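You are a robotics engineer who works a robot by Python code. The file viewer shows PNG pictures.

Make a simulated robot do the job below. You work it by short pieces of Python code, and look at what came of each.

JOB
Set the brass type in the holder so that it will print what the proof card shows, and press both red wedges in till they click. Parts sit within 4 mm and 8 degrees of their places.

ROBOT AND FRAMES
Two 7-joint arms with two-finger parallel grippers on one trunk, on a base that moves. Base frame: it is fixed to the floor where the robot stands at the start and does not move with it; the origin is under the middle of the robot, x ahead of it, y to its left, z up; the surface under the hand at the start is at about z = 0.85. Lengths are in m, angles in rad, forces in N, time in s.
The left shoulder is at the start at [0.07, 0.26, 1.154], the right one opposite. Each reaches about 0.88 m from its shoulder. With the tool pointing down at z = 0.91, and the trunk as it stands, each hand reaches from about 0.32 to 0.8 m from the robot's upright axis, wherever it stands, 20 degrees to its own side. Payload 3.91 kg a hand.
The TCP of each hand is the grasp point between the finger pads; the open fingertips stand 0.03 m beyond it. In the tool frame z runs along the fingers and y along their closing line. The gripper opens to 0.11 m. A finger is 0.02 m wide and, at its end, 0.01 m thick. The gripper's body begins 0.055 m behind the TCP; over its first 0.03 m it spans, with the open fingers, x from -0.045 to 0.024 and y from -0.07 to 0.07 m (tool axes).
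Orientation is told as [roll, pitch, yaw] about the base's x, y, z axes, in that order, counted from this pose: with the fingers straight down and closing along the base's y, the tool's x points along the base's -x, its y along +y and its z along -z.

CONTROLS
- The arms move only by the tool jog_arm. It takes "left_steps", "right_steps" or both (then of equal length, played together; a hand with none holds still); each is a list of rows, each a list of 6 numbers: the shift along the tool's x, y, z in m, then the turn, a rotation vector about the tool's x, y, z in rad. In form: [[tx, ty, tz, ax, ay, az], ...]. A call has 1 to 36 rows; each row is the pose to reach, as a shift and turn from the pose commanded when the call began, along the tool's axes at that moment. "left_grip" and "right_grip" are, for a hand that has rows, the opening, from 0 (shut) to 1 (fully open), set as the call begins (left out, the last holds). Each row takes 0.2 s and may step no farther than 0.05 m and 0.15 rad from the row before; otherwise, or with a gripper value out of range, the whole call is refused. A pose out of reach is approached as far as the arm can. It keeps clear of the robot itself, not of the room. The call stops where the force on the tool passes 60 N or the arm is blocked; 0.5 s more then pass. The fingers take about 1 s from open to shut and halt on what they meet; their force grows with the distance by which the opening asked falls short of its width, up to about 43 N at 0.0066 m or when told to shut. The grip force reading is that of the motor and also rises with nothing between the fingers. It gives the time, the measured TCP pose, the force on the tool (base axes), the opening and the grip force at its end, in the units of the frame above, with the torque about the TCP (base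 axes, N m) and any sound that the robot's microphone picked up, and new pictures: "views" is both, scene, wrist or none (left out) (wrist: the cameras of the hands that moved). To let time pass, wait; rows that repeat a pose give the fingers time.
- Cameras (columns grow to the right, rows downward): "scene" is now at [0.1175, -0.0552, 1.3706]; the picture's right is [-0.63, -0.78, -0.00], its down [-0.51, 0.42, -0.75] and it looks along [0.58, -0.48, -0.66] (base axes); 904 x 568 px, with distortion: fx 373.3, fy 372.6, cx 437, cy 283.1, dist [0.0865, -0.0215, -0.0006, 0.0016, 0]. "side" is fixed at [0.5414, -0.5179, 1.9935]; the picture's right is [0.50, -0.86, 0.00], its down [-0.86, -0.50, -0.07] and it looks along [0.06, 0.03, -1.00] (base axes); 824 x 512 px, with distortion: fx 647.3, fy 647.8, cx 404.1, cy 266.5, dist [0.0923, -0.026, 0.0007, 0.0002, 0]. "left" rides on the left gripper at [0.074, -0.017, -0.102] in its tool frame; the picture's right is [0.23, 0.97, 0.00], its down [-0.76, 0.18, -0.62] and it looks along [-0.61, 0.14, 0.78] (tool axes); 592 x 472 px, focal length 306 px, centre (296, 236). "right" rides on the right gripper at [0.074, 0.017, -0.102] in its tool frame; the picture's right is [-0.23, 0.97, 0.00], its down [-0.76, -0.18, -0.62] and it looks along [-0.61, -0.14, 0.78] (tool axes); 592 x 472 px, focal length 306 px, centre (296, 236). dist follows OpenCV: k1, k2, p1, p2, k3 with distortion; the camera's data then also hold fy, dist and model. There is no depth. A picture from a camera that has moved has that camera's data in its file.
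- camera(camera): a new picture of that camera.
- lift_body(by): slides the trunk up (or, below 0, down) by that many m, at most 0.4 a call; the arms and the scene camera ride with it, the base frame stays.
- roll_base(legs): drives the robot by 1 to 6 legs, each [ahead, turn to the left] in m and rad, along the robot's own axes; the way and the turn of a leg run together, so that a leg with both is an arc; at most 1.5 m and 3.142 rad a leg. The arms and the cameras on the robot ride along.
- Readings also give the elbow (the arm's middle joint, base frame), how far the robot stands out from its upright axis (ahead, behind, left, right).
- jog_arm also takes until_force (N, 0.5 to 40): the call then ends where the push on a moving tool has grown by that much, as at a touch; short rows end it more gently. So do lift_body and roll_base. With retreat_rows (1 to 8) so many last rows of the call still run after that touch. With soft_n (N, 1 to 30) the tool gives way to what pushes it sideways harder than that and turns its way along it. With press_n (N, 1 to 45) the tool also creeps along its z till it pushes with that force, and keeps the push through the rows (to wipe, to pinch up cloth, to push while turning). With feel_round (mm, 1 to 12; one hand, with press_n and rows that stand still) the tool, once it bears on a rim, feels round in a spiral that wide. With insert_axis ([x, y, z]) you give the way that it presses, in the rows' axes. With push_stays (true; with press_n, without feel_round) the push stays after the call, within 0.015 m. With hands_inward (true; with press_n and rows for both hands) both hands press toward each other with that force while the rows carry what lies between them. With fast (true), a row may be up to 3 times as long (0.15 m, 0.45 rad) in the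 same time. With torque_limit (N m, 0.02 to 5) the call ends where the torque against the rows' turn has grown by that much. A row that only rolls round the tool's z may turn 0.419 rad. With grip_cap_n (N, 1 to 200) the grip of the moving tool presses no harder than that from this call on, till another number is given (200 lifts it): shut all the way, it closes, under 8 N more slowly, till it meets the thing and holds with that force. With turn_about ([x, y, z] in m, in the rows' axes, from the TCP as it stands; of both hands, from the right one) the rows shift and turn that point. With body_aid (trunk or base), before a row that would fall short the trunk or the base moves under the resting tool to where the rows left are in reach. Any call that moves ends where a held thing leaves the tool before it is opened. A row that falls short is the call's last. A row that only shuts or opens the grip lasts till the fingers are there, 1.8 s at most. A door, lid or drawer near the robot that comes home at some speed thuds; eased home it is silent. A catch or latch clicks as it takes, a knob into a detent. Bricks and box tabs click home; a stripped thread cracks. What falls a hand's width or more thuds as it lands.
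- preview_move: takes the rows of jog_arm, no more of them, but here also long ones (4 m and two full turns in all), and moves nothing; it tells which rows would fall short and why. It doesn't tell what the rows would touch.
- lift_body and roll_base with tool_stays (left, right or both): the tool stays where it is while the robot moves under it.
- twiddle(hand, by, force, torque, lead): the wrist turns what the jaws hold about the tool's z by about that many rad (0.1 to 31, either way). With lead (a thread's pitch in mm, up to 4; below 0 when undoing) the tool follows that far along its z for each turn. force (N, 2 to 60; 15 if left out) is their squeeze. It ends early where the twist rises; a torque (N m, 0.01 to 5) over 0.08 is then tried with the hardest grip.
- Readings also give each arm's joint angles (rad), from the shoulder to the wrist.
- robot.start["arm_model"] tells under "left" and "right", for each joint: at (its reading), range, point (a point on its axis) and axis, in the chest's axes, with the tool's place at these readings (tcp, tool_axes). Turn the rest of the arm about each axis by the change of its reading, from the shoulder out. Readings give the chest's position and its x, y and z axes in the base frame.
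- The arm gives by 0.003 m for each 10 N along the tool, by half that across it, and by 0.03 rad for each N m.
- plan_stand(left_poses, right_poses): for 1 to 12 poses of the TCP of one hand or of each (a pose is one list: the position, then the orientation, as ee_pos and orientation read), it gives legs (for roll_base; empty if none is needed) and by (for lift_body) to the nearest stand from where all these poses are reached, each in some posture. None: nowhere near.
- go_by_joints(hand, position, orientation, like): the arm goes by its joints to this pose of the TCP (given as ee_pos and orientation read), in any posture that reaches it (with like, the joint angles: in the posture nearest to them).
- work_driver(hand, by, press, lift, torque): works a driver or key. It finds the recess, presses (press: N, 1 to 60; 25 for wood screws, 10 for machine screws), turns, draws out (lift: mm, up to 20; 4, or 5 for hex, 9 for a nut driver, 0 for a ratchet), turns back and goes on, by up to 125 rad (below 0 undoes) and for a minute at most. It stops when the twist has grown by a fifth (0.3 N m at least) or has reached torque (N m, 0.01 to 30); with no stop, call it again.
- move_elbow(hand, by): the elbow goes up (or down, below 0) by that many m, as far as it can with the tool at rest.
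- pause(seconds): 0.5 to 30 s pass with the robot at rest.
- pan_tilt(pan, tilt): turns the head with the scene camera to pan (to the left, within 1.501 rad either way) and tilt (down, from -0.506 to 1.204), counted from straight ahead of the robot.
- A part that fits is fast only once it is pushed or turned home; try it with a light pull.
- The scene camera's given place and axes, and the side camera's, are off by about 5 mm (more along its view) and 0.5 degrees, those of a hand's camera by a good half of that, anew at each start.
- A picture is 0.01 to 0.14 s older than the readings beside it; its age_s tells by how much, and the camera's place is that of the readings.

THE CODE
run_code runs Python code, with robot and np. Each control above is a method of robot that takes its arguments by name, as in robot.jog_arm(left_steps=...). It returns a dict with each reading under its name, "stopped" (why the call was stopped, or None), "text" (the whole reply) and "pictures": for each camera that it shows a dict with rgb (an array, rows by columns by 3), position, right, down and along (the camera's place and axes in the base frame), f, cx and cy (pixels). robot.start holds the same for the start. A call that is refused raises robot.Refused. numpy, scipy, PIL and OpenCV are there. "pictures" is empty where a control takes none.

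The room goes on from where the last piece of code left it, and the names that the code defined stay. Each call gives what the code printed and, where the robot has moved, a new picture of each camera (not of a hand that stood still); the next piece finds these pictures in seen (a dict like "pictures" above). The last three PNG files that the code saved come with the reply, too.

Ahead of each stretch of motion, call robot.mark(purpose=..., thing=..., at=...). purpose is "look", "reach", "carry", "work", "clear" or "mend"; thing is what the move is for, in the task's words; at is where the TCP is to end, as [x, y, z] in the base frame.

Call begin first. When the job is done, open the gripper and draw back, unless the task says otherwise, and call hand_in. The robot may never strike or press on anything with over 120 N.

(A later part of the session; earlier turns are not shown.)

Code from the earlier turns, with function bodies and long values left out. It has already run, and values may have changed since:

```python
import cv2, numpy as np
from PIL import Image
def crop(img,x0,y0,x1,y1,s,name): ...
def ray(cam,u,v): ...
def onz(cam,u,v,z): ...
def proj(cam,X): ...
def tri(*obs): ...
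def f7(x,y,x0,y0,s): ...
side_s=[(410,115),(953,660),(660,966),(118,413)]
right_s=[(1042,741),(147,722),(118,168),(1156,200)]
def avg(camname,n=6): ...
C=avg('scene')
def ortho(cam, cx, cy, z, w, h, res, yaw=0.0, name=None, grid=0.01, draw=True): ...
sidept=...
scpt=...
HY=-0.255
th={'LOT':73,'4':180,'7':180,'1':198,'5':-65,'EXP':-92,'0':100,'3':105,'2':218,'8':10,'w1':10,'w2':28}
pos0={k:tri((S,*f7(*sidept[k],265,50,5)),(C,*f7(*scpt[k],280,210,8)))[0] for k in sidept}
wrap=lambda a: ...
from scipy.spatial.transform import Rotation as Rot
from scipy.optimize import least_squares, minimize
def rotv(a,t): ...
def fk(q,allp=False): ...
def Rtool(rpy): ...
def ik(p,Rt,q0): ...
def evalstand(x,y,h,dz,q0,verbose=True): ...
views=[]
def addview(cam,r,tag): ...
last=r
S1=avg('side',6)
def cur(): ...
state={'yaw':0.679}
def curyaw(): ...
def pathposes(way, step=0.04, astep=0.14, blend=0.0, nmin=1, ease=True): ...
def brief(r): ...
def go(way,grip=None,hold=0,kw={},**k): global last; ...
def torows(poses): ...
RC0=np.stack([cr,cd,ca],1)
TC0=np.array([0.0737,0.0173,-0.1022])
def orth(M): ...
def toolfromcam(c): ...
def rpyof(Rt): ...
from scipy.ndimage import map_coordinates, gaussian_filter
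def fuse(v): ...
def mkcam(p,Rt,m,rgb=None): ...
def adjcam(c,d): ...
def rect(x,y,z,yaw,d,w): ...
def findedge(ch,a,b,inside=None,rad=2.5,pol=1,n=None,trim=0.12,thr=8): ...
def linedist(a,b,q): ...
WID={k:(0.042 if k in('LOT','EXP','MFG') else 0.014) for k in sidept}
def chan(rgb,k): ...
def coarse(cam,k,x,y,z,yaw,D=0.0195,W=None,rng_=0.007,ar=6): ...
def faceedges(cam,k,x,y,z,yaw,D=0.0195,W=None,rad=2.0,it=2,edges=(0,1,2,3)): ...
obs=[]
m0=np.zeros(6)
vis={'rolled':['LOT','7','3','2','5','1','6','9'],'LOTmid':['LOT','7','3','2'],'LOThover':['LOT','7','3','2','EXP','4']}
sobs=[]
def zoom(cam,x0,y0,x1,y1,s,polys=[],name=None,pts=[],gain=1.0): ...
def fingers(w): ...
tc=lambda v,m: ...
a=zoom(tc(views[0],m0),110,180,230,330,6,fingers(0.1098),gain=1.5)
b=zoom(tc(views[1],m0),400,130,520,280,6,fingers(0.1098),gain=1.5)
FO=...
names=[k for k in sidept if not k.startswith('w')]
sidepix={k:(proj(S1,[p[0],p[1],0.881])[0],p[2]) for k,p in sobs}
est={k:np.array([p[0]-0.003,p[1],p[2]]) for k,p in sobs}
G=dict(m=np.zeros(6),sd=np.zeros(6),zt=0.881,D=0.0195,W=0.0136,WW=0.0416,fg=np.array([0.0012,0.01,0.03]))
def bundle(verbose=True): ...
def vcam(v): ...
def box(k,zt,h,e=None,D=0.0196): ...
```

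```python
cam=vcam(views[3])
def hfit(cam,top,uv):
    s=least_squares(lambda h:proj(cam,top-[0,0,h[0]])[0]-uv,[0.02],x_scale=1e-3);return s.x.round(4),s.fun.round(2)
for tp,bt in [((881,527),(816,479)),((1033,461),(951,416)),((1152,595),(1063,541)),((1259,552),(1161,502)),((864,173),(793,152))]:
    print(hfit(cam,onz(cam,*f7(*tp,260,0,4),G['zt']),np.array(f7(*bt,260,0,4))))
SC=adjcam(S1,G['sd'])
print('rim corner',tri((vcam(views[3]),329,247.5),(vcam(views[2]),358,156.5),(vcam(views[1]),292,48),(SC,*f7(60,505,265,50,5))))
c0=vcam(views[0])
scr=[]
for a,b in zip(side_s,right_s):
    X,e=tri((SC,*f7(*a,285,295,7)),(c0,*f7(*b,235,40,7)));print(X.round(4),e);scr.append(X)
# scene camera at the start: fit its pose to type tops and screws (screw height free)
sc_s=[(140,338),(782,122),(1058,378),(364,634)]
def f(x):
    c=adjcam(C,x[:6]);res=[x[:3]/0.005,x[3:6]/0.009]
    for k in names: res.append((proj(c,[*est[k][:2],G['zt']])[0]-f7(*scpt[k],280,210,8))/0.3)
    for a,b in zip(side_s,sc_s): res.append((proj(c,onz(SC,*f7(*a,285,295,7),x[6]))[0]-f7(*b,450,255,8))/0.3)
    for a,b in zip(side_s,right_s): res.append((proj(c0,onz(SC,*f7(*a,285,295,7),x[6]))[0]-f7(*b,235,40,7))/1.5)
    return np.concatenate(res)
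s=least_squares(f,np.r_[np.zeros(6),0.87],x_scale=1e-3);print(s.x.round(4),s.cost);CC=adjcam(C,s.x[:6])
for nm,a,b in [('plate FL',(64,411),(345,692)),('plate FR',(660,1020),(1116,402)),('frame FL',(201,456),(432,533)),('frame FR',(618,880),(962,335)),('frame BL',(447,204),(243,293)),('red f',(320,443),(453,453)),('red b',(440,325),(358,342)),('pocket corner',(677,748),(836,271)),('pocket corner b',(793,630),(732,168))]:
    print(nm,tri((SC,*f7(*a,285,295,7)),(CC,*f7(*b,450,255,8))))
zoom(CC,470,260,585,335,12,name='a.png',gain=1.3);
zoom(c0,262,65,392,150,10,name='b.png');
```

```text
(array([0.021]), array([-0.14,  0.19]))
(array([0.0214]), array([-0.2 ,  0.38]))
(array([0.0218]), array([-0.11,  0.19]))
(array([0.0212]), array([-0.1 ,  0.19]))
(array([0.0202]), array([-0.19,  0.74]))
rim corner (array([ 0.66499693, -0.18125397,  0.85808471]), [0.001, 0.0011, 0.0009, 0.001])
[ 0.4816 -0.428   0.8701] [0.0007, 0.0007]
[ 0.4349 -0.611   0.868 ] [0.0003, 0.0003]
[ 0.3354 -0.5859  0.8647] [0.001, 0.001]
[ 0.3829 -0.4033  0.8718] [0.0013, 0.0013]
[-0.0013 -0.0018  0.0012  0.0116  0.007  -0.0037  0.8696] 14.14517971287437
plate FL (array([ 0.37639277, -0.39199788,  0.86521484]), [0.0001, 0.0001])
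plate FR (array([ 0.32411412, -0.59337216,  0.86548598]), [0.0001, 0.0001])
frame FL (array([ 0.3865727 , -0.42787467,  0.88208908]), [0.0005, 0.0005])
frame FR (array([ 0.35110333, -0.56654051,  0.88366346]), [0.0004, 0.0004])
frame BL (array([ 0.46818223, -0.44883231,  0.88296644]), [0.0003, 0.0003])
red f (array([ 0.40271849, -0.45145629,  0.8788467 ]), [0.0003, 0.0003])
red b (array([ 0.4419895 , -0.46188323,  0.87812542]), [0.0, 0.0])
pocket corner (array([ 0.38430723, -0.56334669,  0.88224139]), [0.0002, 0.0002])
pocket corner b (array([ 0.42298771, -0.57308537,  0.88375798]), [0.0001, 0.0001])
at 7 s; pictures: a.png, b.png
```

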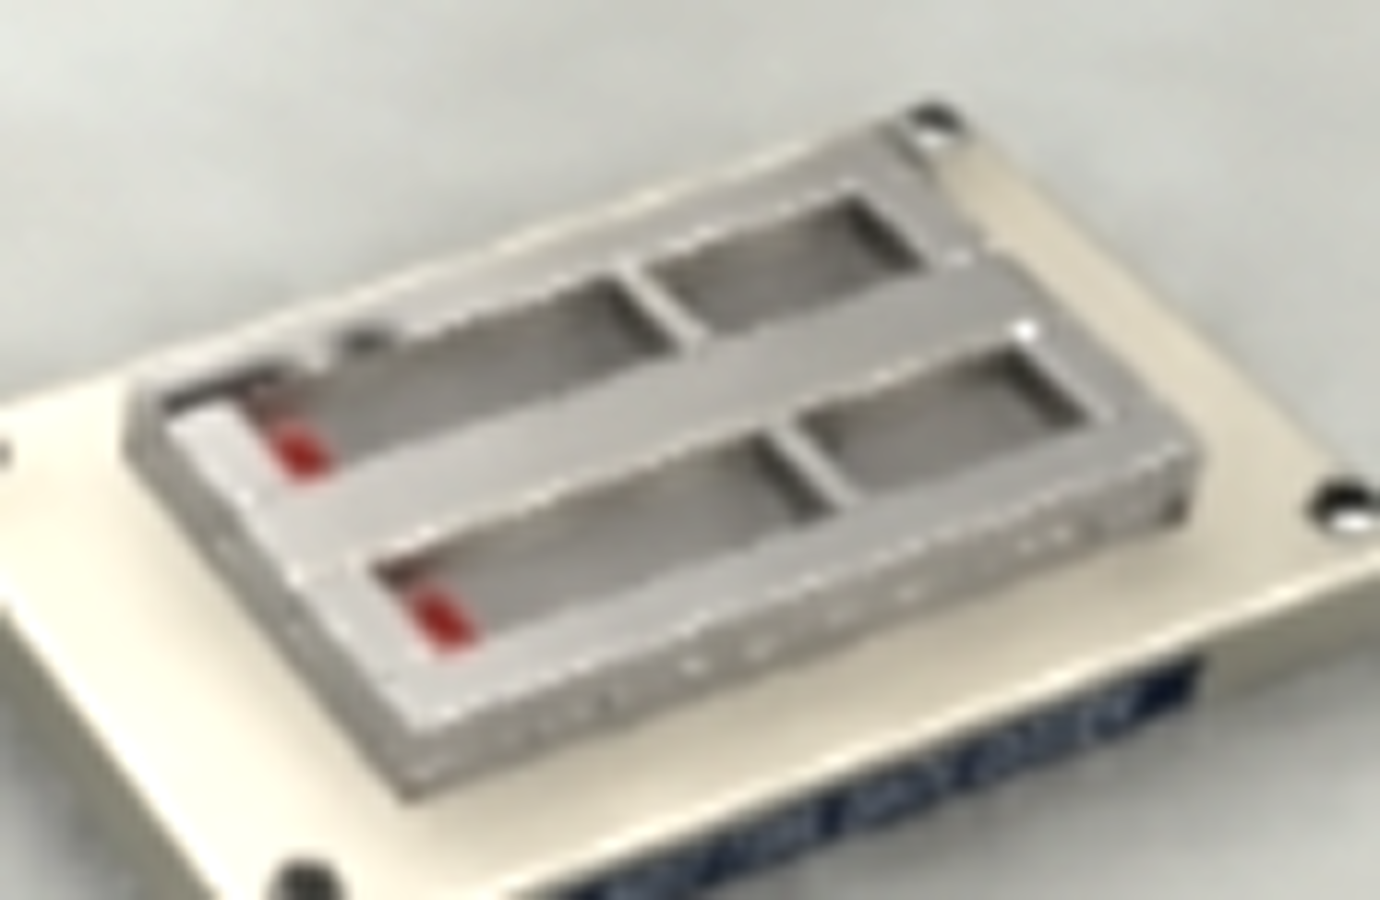

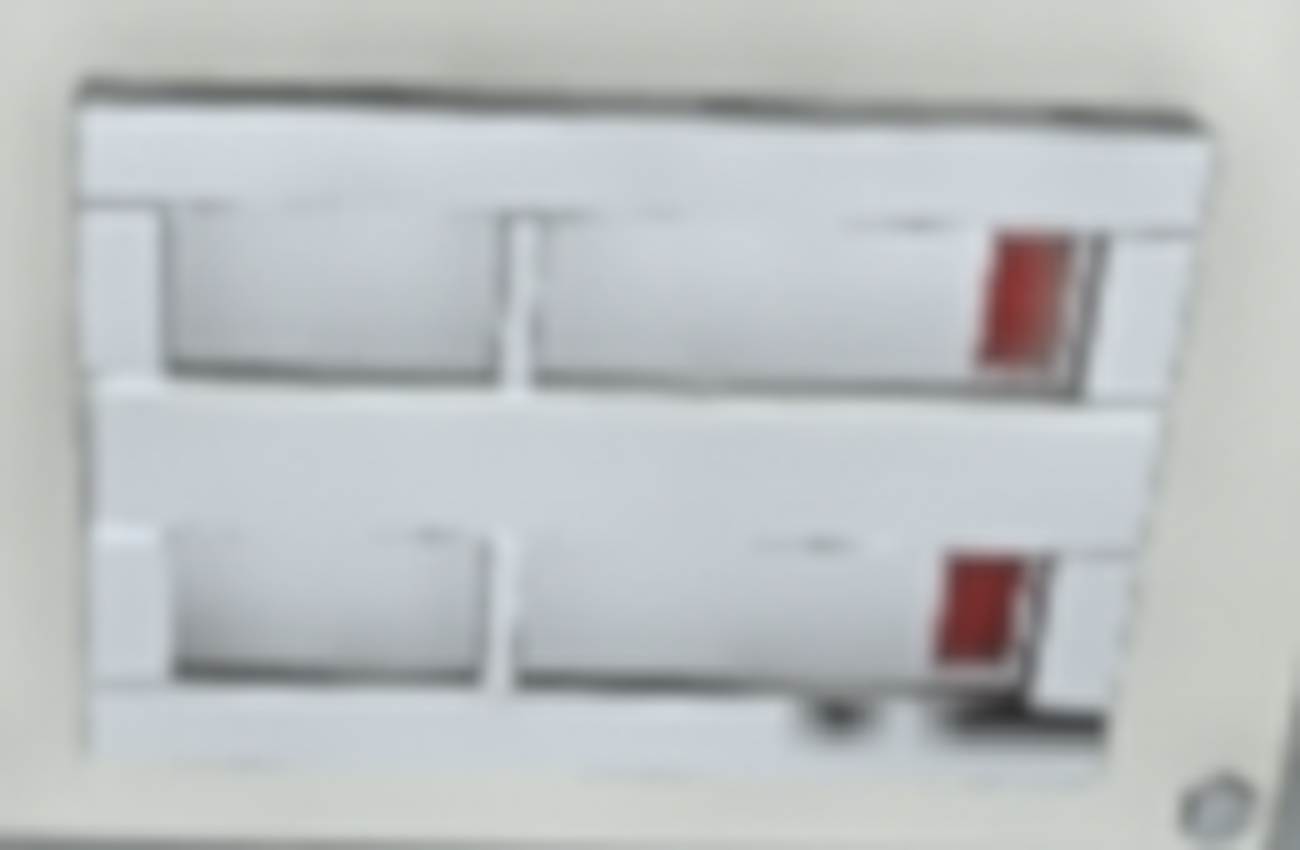

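```python
v=views[3]
state.update(p=v['p']+v['dv'][:3],R=Rtool([0.0,0.002,2.59]),yaw=2.59)
log=[]
def cur(): return state['p'].copy(),state['R'].copy()
def curyaw():
    state['yaw']+=wrap(rpyof(state['R'])[2]-state['yaw']);return state['yaw']
def pathposes(way,step=0.04,astep=0.14,blend=0.0,nmin=1,ease=True,tilt=(0,0)):
    p0,R0_=cur();rp=rpyof(R0_)[:2];tilt=np.array(tilt,float)
    W=[np.r_[p0,curyaw()]]+[np.r_[np.array(p,float),y] for p,y in way]
    D=[W[0]]
    for i in range(1,len(W)-1):
        a,b,c=W[i-1],W[i],W[i+1]
        la=np.linalg.norm((b-a)[:3]);lc=np.linalg.norm((c-b)[:3])
        fa=min(0.5,blend/max(la,1e-6));fc=min(0.5,blend/max(lc,1e-6))
        A=b+(a-b)*fa;Cc=b+(c-b)*fc
        for t in np.linspace(0,1,12): D.append((1-t)**2*A+2*t*(1-t)*b+t*t*Cc)
    D.append(W[-1]);D=np.array(D)
    d=np.diff(D,axis=0);cost=np.maximum(np.linalg.norm(d[:,:3]*[1,1,2.0],axis=1)/step,np.abs(d[:,3])/astep)+1e-9
    s=np.r_[0,np.cumsum(cost)];T=s[-1]
    if ease and T>2:
        n=int(np.ceil(T-1));w=np.r_[0.5,np.ones(n),0.5]
    else: w=np.ones(max(nmin,int(np.ceil(T))))
    out=[]
    for u in np.cumsum(w)/w.sum()*T:
        v=np.array([np.interp(u,s,D[:,k]) for k in range(4)])
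        out.append((v[:3],Rtool([*(rp*(1-u/T)+tilt*u/T),v[3]])))
    return out,W[-1][3]
def brief(r):
    print('t',r['t'],'stop',r['stopped'],'pos',np.round(r['right_ee_pos'],4),'rpy',np.round(r['right_orientation'],3),'F',r['right_ft_force'],'M',r['right_moment'],'w',r['right_grip_width'],'gf',r['right_grasp_force'],'q',np.round(r['right_joint angles'],2),'chest',r['chest position'][2])
    ex={k:v for k,v in r.items() if k not in robot.start and 'joints allow' not in k}
    if ex: print('   EXTRA',ex)
def go(way,grip=None,hold=0,kw={},**k):
    global last
    poses,yaw=pathposes(way,**k);rows=torows(poses);rows+= [rows[-1]]*hold
    a=dict(right_steps=rows,**kw)
    if grip is not None:a['right_grip']=float(grip/0.11)
    last=robot.jog_arm(**a)
    if not last['stopped']:
        state.update(p=poses[-1][0],R=poses[-1][1],yaw=yaw)
    else:
        state.update(p=np.array(last['right_ee_pos']),R=Rtool(last['right_orientation']));print(last['text'])
    log.append((state['p'].copy(),rpyof(state['R']),np.array(last['right_ee_pos']),np.array(last['right_orientation'])))
    brief(last);print('   rows',len(rows),'cmd',state['p'].round(4),round(curyaw(),3));return last
def snap(tag,n=4,name=None):
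    v=addview(avg('right',n),last,tag);v['p'],v['R']=fuse(v);v['cmd']=cur();v['i']=len(views)-1
    print('   fused',v['p'].round(4),rpyof(v['R']).round(4))
    if name: Image.fromarray(cv2.resize(v['rgb'],None,fx=2,fy=2,interpolation=cv2.INTER_CUBIC)).save(name)
    return v
e=est['LOT'];yL=e[2]+np.pi/2
go([([e[0],e[1],0.915],yL),([e[0],e[1],0.8945],yL)],grip=0.0265,step=0.02,blend=0.008)
v=snap('LOTdown')
zoom(vcam(v),200,60,450,280,5,sum([box(k,G['zt'],0.0215) for k in ['LOT','7','3']],[]),'a.png');
```

```text
t 8.9 stop None pos [ 0.7349 -0.2225  0.8947] rpy [0.004 0.004 2.613] F [0.1, 0.0, -0.2] M [-0.01, -0.01, -0.01] w 0.0263 gf 0.0 q [-0.42  2.11 -0.25  1.86 -0.76  0.28  0.1 ] chest 1.1533
   rows 7 cmd [ 0.7364 -0.2215  0.8945] 2.61
   fused [ 0.7358 -0.2217  0.8944] [0.0037 0.0045 2.6129]
at 9 s; pictures: scene, right, side, a.png
```

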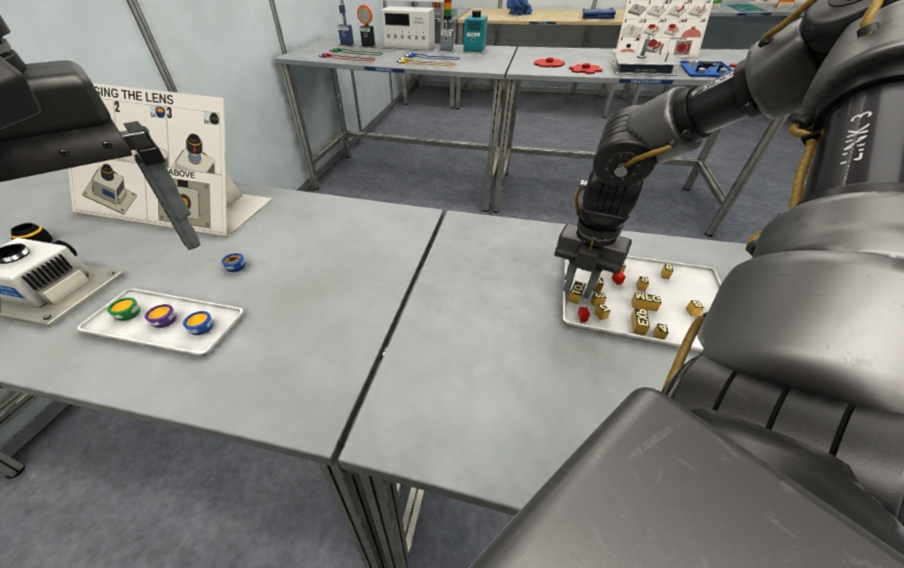

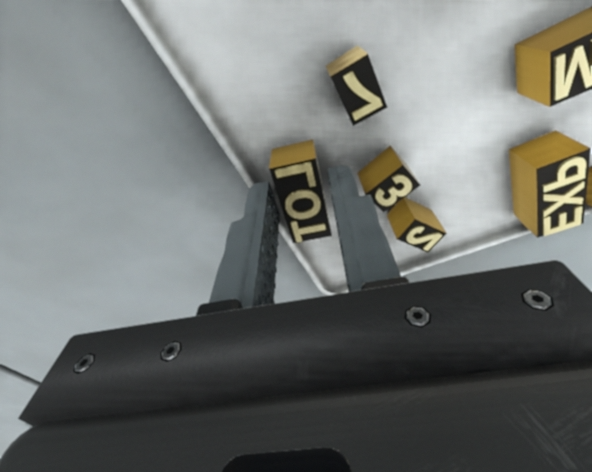

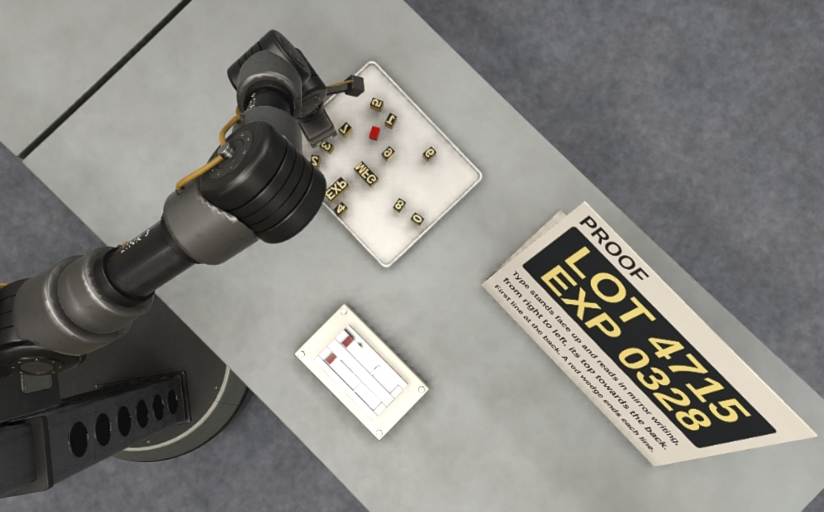

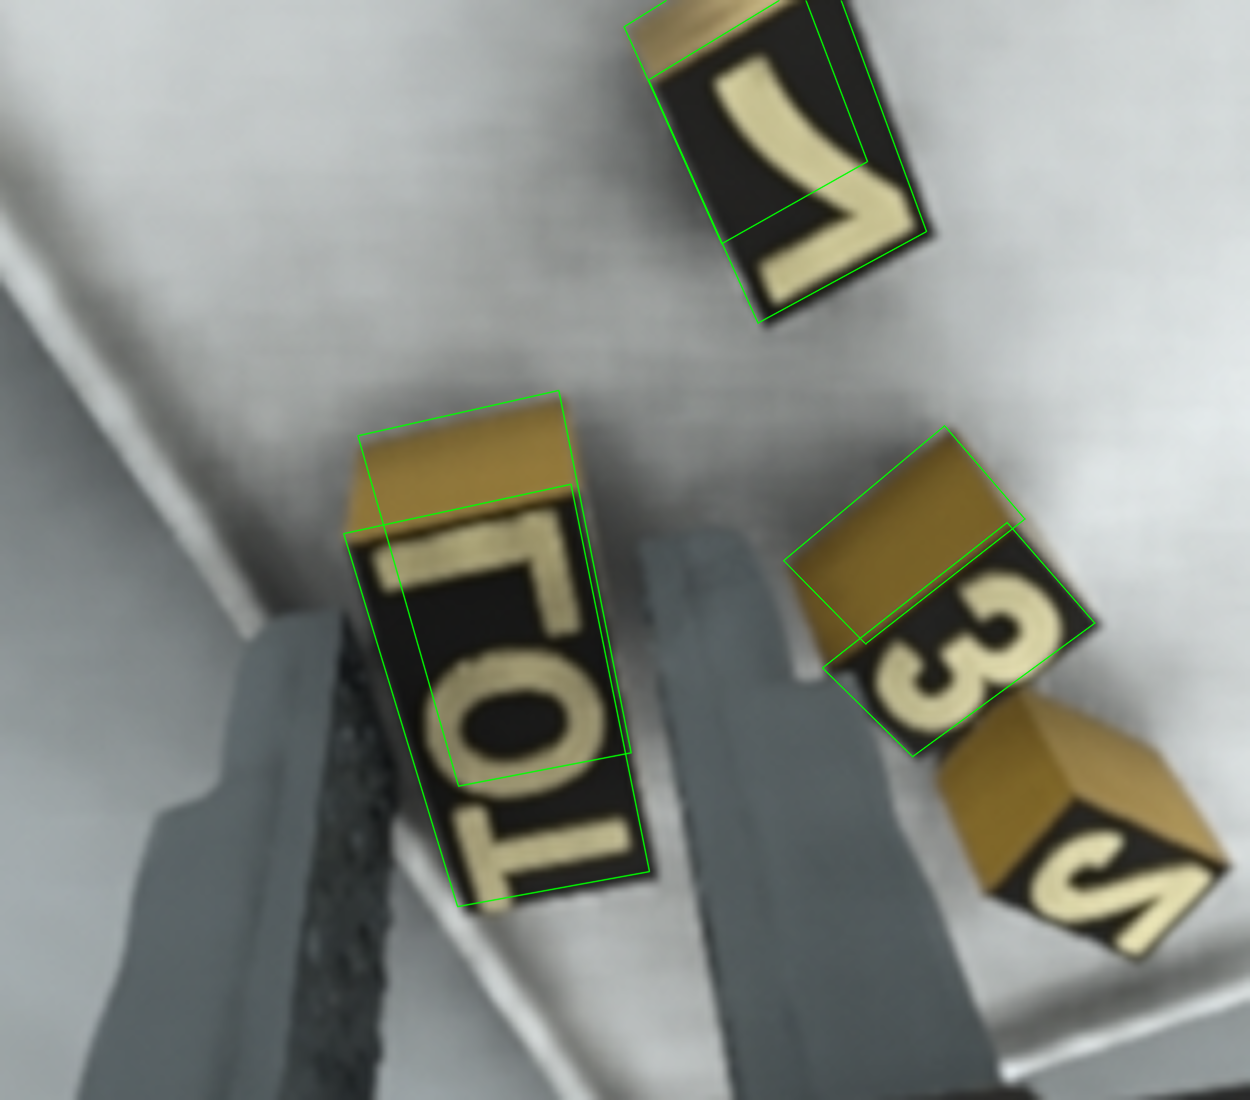

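```python
def addobs(v,ks,rng_=0.002):
    cam=vcam(v)
    for k in ks:
        e=est[k];b=coarse(cam,k,e[0],e[1],G['zt'],e[2],D=0.02,W=WID[k],rng_=rng_,ar=2)
        par,E,rms=faceedges(cam,k,b[1],b[2],G['zt'],b[3],D=0.02,W=WID[k])
        print('  ',v['tag'],k,round(b[0]),par.round(4),'d',((par[:3]-e)*[1e3,1e3,57.3]).round(2),[len(e_) for e_ in E],round(rms,2))
        if abs(par[3]-0.02)<0.001 and abs(par[4]-WID[k])<0.001: obs.append((v['i'],k,E))
addobs(v,['LOT','7','2','3'])
def shut(cap=25):
    global last
    last=robot.jog_arm(right_steps=[[0]*6],right_grip=0.0,grip_cap_n=cap);brief(last)
shut()
v=snap('LOTgrip');zoom(vcam(v),220,110,400,270,6,name='a.png')
assert 0.015<last['right_grip_width']<0.021
robot.mark(purpose='carry',thing='brass type LOT',at=[0.419,-0.5514,0.917])
PY=-0.2515+np.pi/2
p=state['p']
go([([p[0],p[1],0.96],yL),([0.47,-0.50,0.965],PY+0.15),([0.419,-0.5514,0.950],PY)],blend=0.03)
v=snap('LOTover',name='b.png')
```

```text
LOTdown LOT 60 [ 0.7354 -0.2213  1.0477  0.0199  0.042 ] d [-1.01  0.19  0.52] [27, 30, 30, 21] 0.11
   LOTdown 7 87 [ 0.7566 -0.269   2.9051  0.0199  0.0139] d [-0.62 -0.23  0.25] [25, 30, 28, 30] 0.1
   LOTdown 2 46 [ 0.6803 -0.2518  3.5014  0.0202  0.0138] d [-1.06 -0.23 -0.18] [17, 22, 17, 23] 0.22
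   LOTdown 3 56 [ 0.7132 -0.2557  1.6184  0.0198  0.0143] d [-0.98 -0.22  0.44] [12, 30, 18, 26] 0.4
t 9.7 stop None pos [ 0.7366 -0.2216  0.8949] rpy [0.004 0.002 2.613] F [0.4, 0.1, -1.2] M [0.01, 0.0, 0.0] w 0.0194 gf 25.5 q [-0.42  2.11 -0.25  1.86 -0.76  0.28  0.1 ] chest 1.1532
   EXTRA {'left_mean force': [-0.09, 0.18, 0.05], 'right_mean force': [-0.24, -0.17, -0.11]}
   fused [ 0.7367 -0.2211  0.895 ] [0.0038 0.0024 2.6128]
t 13.4 stop None pos [ 0.4186 -0.5517  0.9515] rpy [-0.001  0.001  1.326] F [0.0, 0.6, -1.6] M [0.02, 0.01, 0.02] w 0.0194 gf 26.0 q [ 0.61  2.56 -1.92  1.96 -0.43  0.41  0.43] chest 1.1534
   rows 16 cmd [ 0.419  -0.5514  0.95  ] 1.319
   fused [ 0.4191 -0.5516  0.9513] [-0.0008  0.0014  1.3262]
at 13 s; pictures: scene, right, side, a.png, b.png
```

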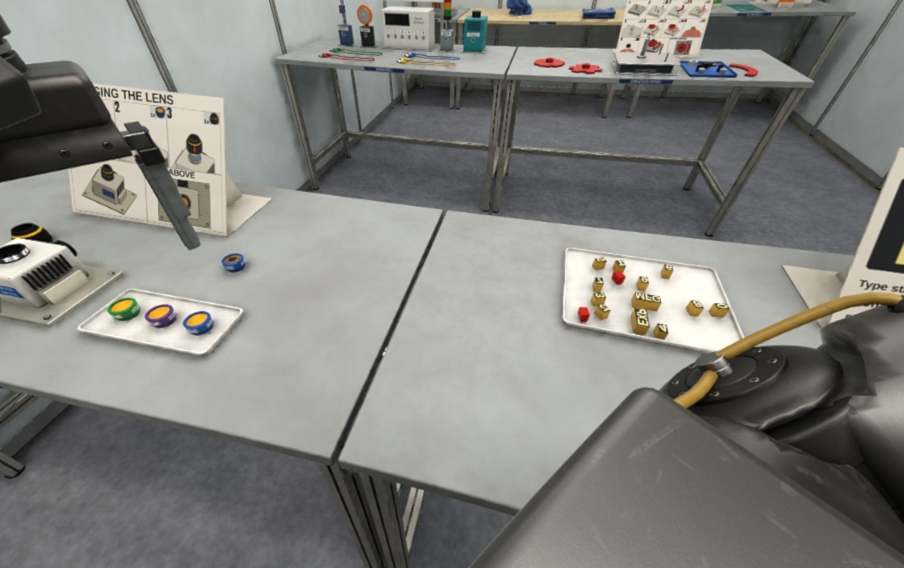

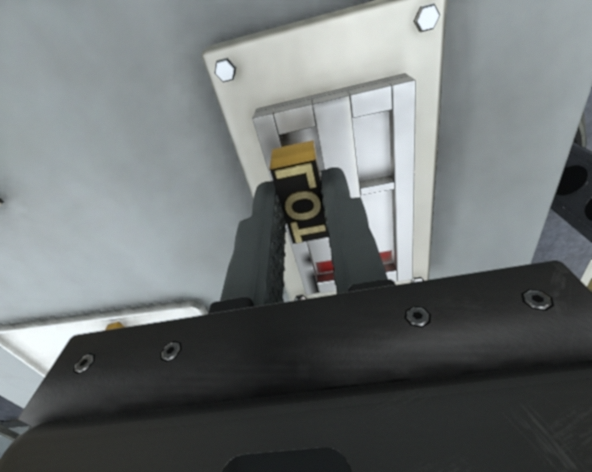

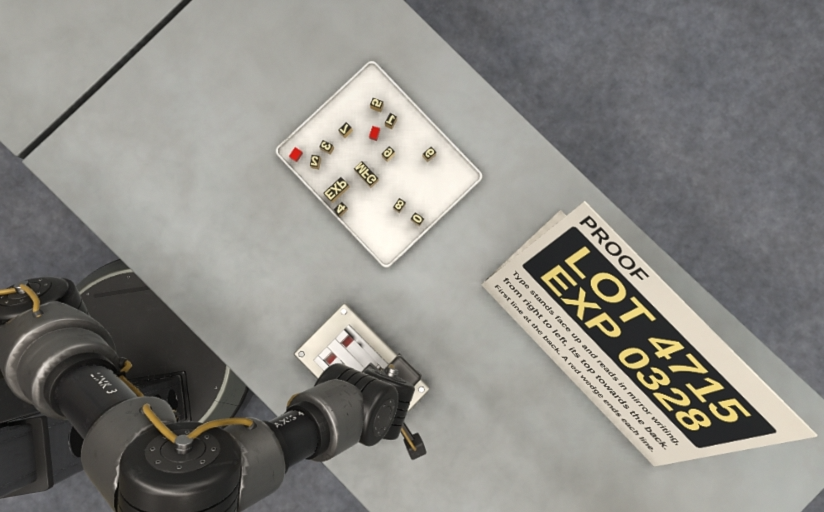

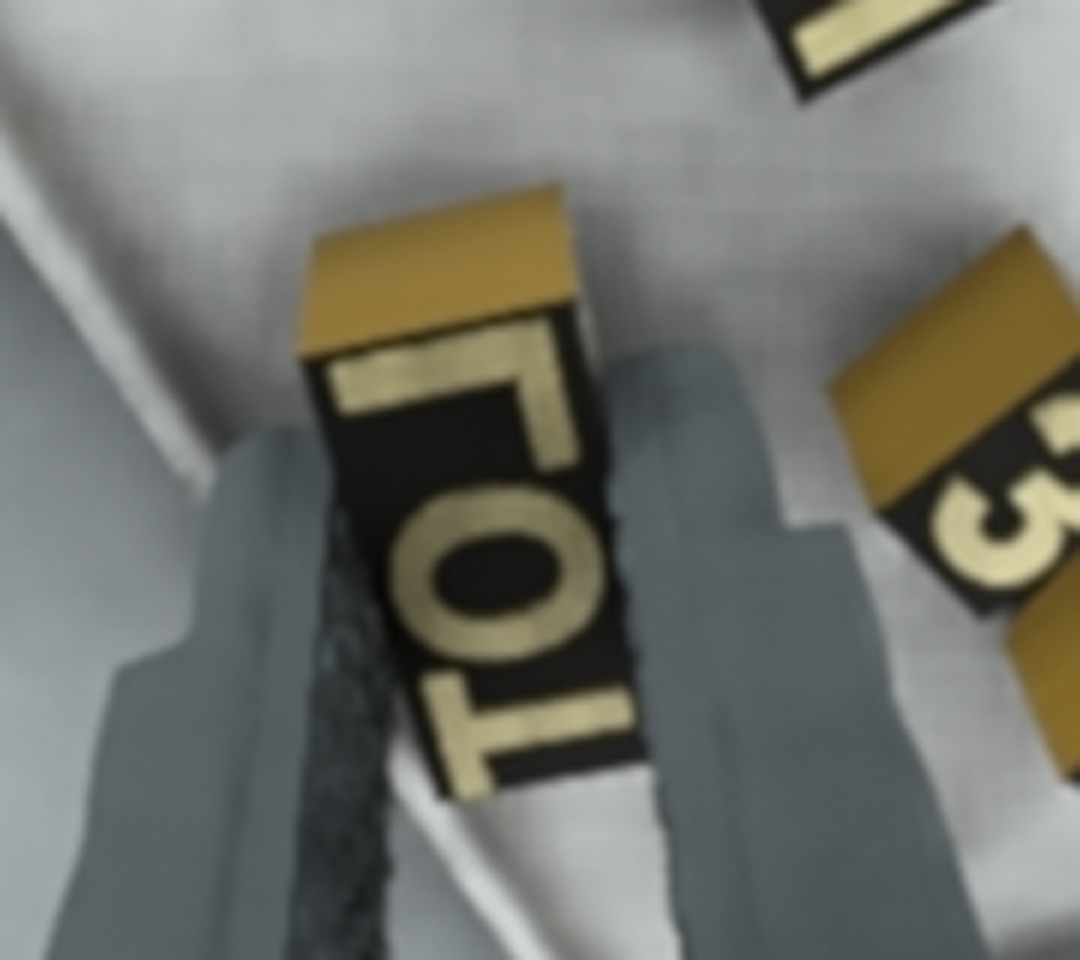

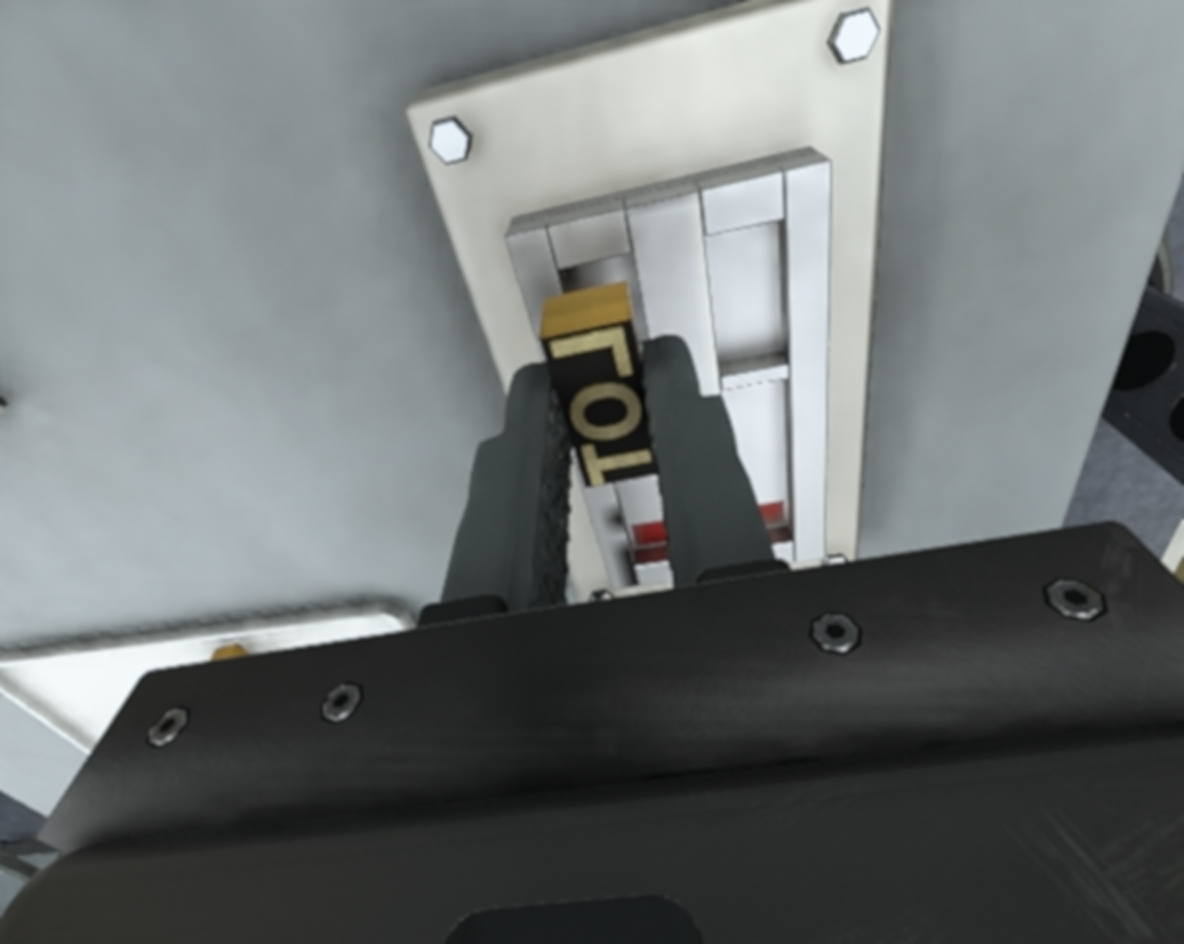

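```python
addobs(views[5],['7','2','3'])
bundle()
v=views[-1];cam=vcam(v)
zoom(cam,240,60,430,215,7,name='a.png');zoom(cam,270,170,440,310,8,name='b.png')
ortho(cam,0.4096,-0.5077,0.883,0.16,0.10,0.0001,yaw=-0.2515,name='c.png');
```

```text
LOTgrip 7 85 [ 0.7566 -0.2681  2.9038  0.02    0.014 ] d [-0.59  0.65  0.17] [25, 30, 28, 30] 0.09
   LOTgrip 2 46 [ 0.6799 -0.2509  3.4978  0.0204  0.0138] d [-1.46  0.75 -0.39] [17, 22, 17, 23] 0.22
   LOTgrip 3 64 [ 0.713  -0.2547  1.6184  0.02    0.0144] d [-1.19  0.75  0.44] [17, 30, 18, 24] 0.35
cost 366.8465205591657 {'m': array([ 0.0005, -0.0038,  0.0023, -0.0049,  0.0059, -0.0021]), 'sd': array([ 0.0009, -0.0013, -0.0026,  0.0019,  0.0032,  0.0026]), 'zt': np.float64(0.875), 'D': np.float64(0.0198), 'W': np.float64(0.0139), 'WW': np.float64(0.0417), 'fg': array([0.001 , 0.0096, 0.0299])}
sig [0.0005 0.0003 0.0009 0.0017 0.0021 0.0021 0.0044 0.0044 0.0036 0.0039 0.0039 0.0029 0.001  0.0001 0.0001 0.0002 0.0002 0.0001 0.0007]
rolled [ 0.0005 -0.0001  0.0001 -0.0001 -0.0004  0.0019] [ 0.6829 -0.1655  1.208 ]
LOTmid [-0.0008  0.0001  0.0002 -0.      0.0002  0.0001] [ 0.7296 -0.2132  1.0307]
LOThover [-0.0002  0.0003  0.0002 -0.0003  0.0001 -0.0007] [ 0.7399 -0.2233  0.9456]
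LOTdown [ 0.0003  0.0002 -0.     -0.0003  0.0002 -0.0007] [ 0.7361 -0.2214  0.8944]
LOTgrip [ 0.0001 -0.0006 -0.0006  0.     -0.0005 -0.0001] [ 0.7368 -0.2217  0.8944]
5 [ 0.8232 -0.2935 -1.4258] -67.1
1 [ 0.8107 -0.3297  3.1958] 197.7
6 [ 0.7585 -0.3549 -0.2579] -0.2
9 [ 0.7946 -0.4176 -0.3365] -4.7
LOT [ 0.7361 -0.2214  1.0428] 74.4
7 [ 0.757  -0.2687  2.9031] 180.9
3 [ 0.714  -0.2555  1.6206] 107.5
2 [ 0.6813 -0.2516  3.502 ] 215.3
MFG [ 0.7077 -0.3399  2.8528] 178.1
EXP [ 0.6577 -0.3091 -1.859 ] -91.9
4 [ 0.6319 -0.3329  2.8411] 177.4
8 [ 0.6897 -0.4182 -0.0931] 9.3
0 [ 0.6848 -0.4573  1.5036] 100.8
[-0.1 -0.8  0.1  1.5 -0.3 -0.1 -0.4 -0.1  0.4 -0.  -0.2  0.4  0.4 -1. ]
at 13 s; pictures: a.png, b.png, c.png
```

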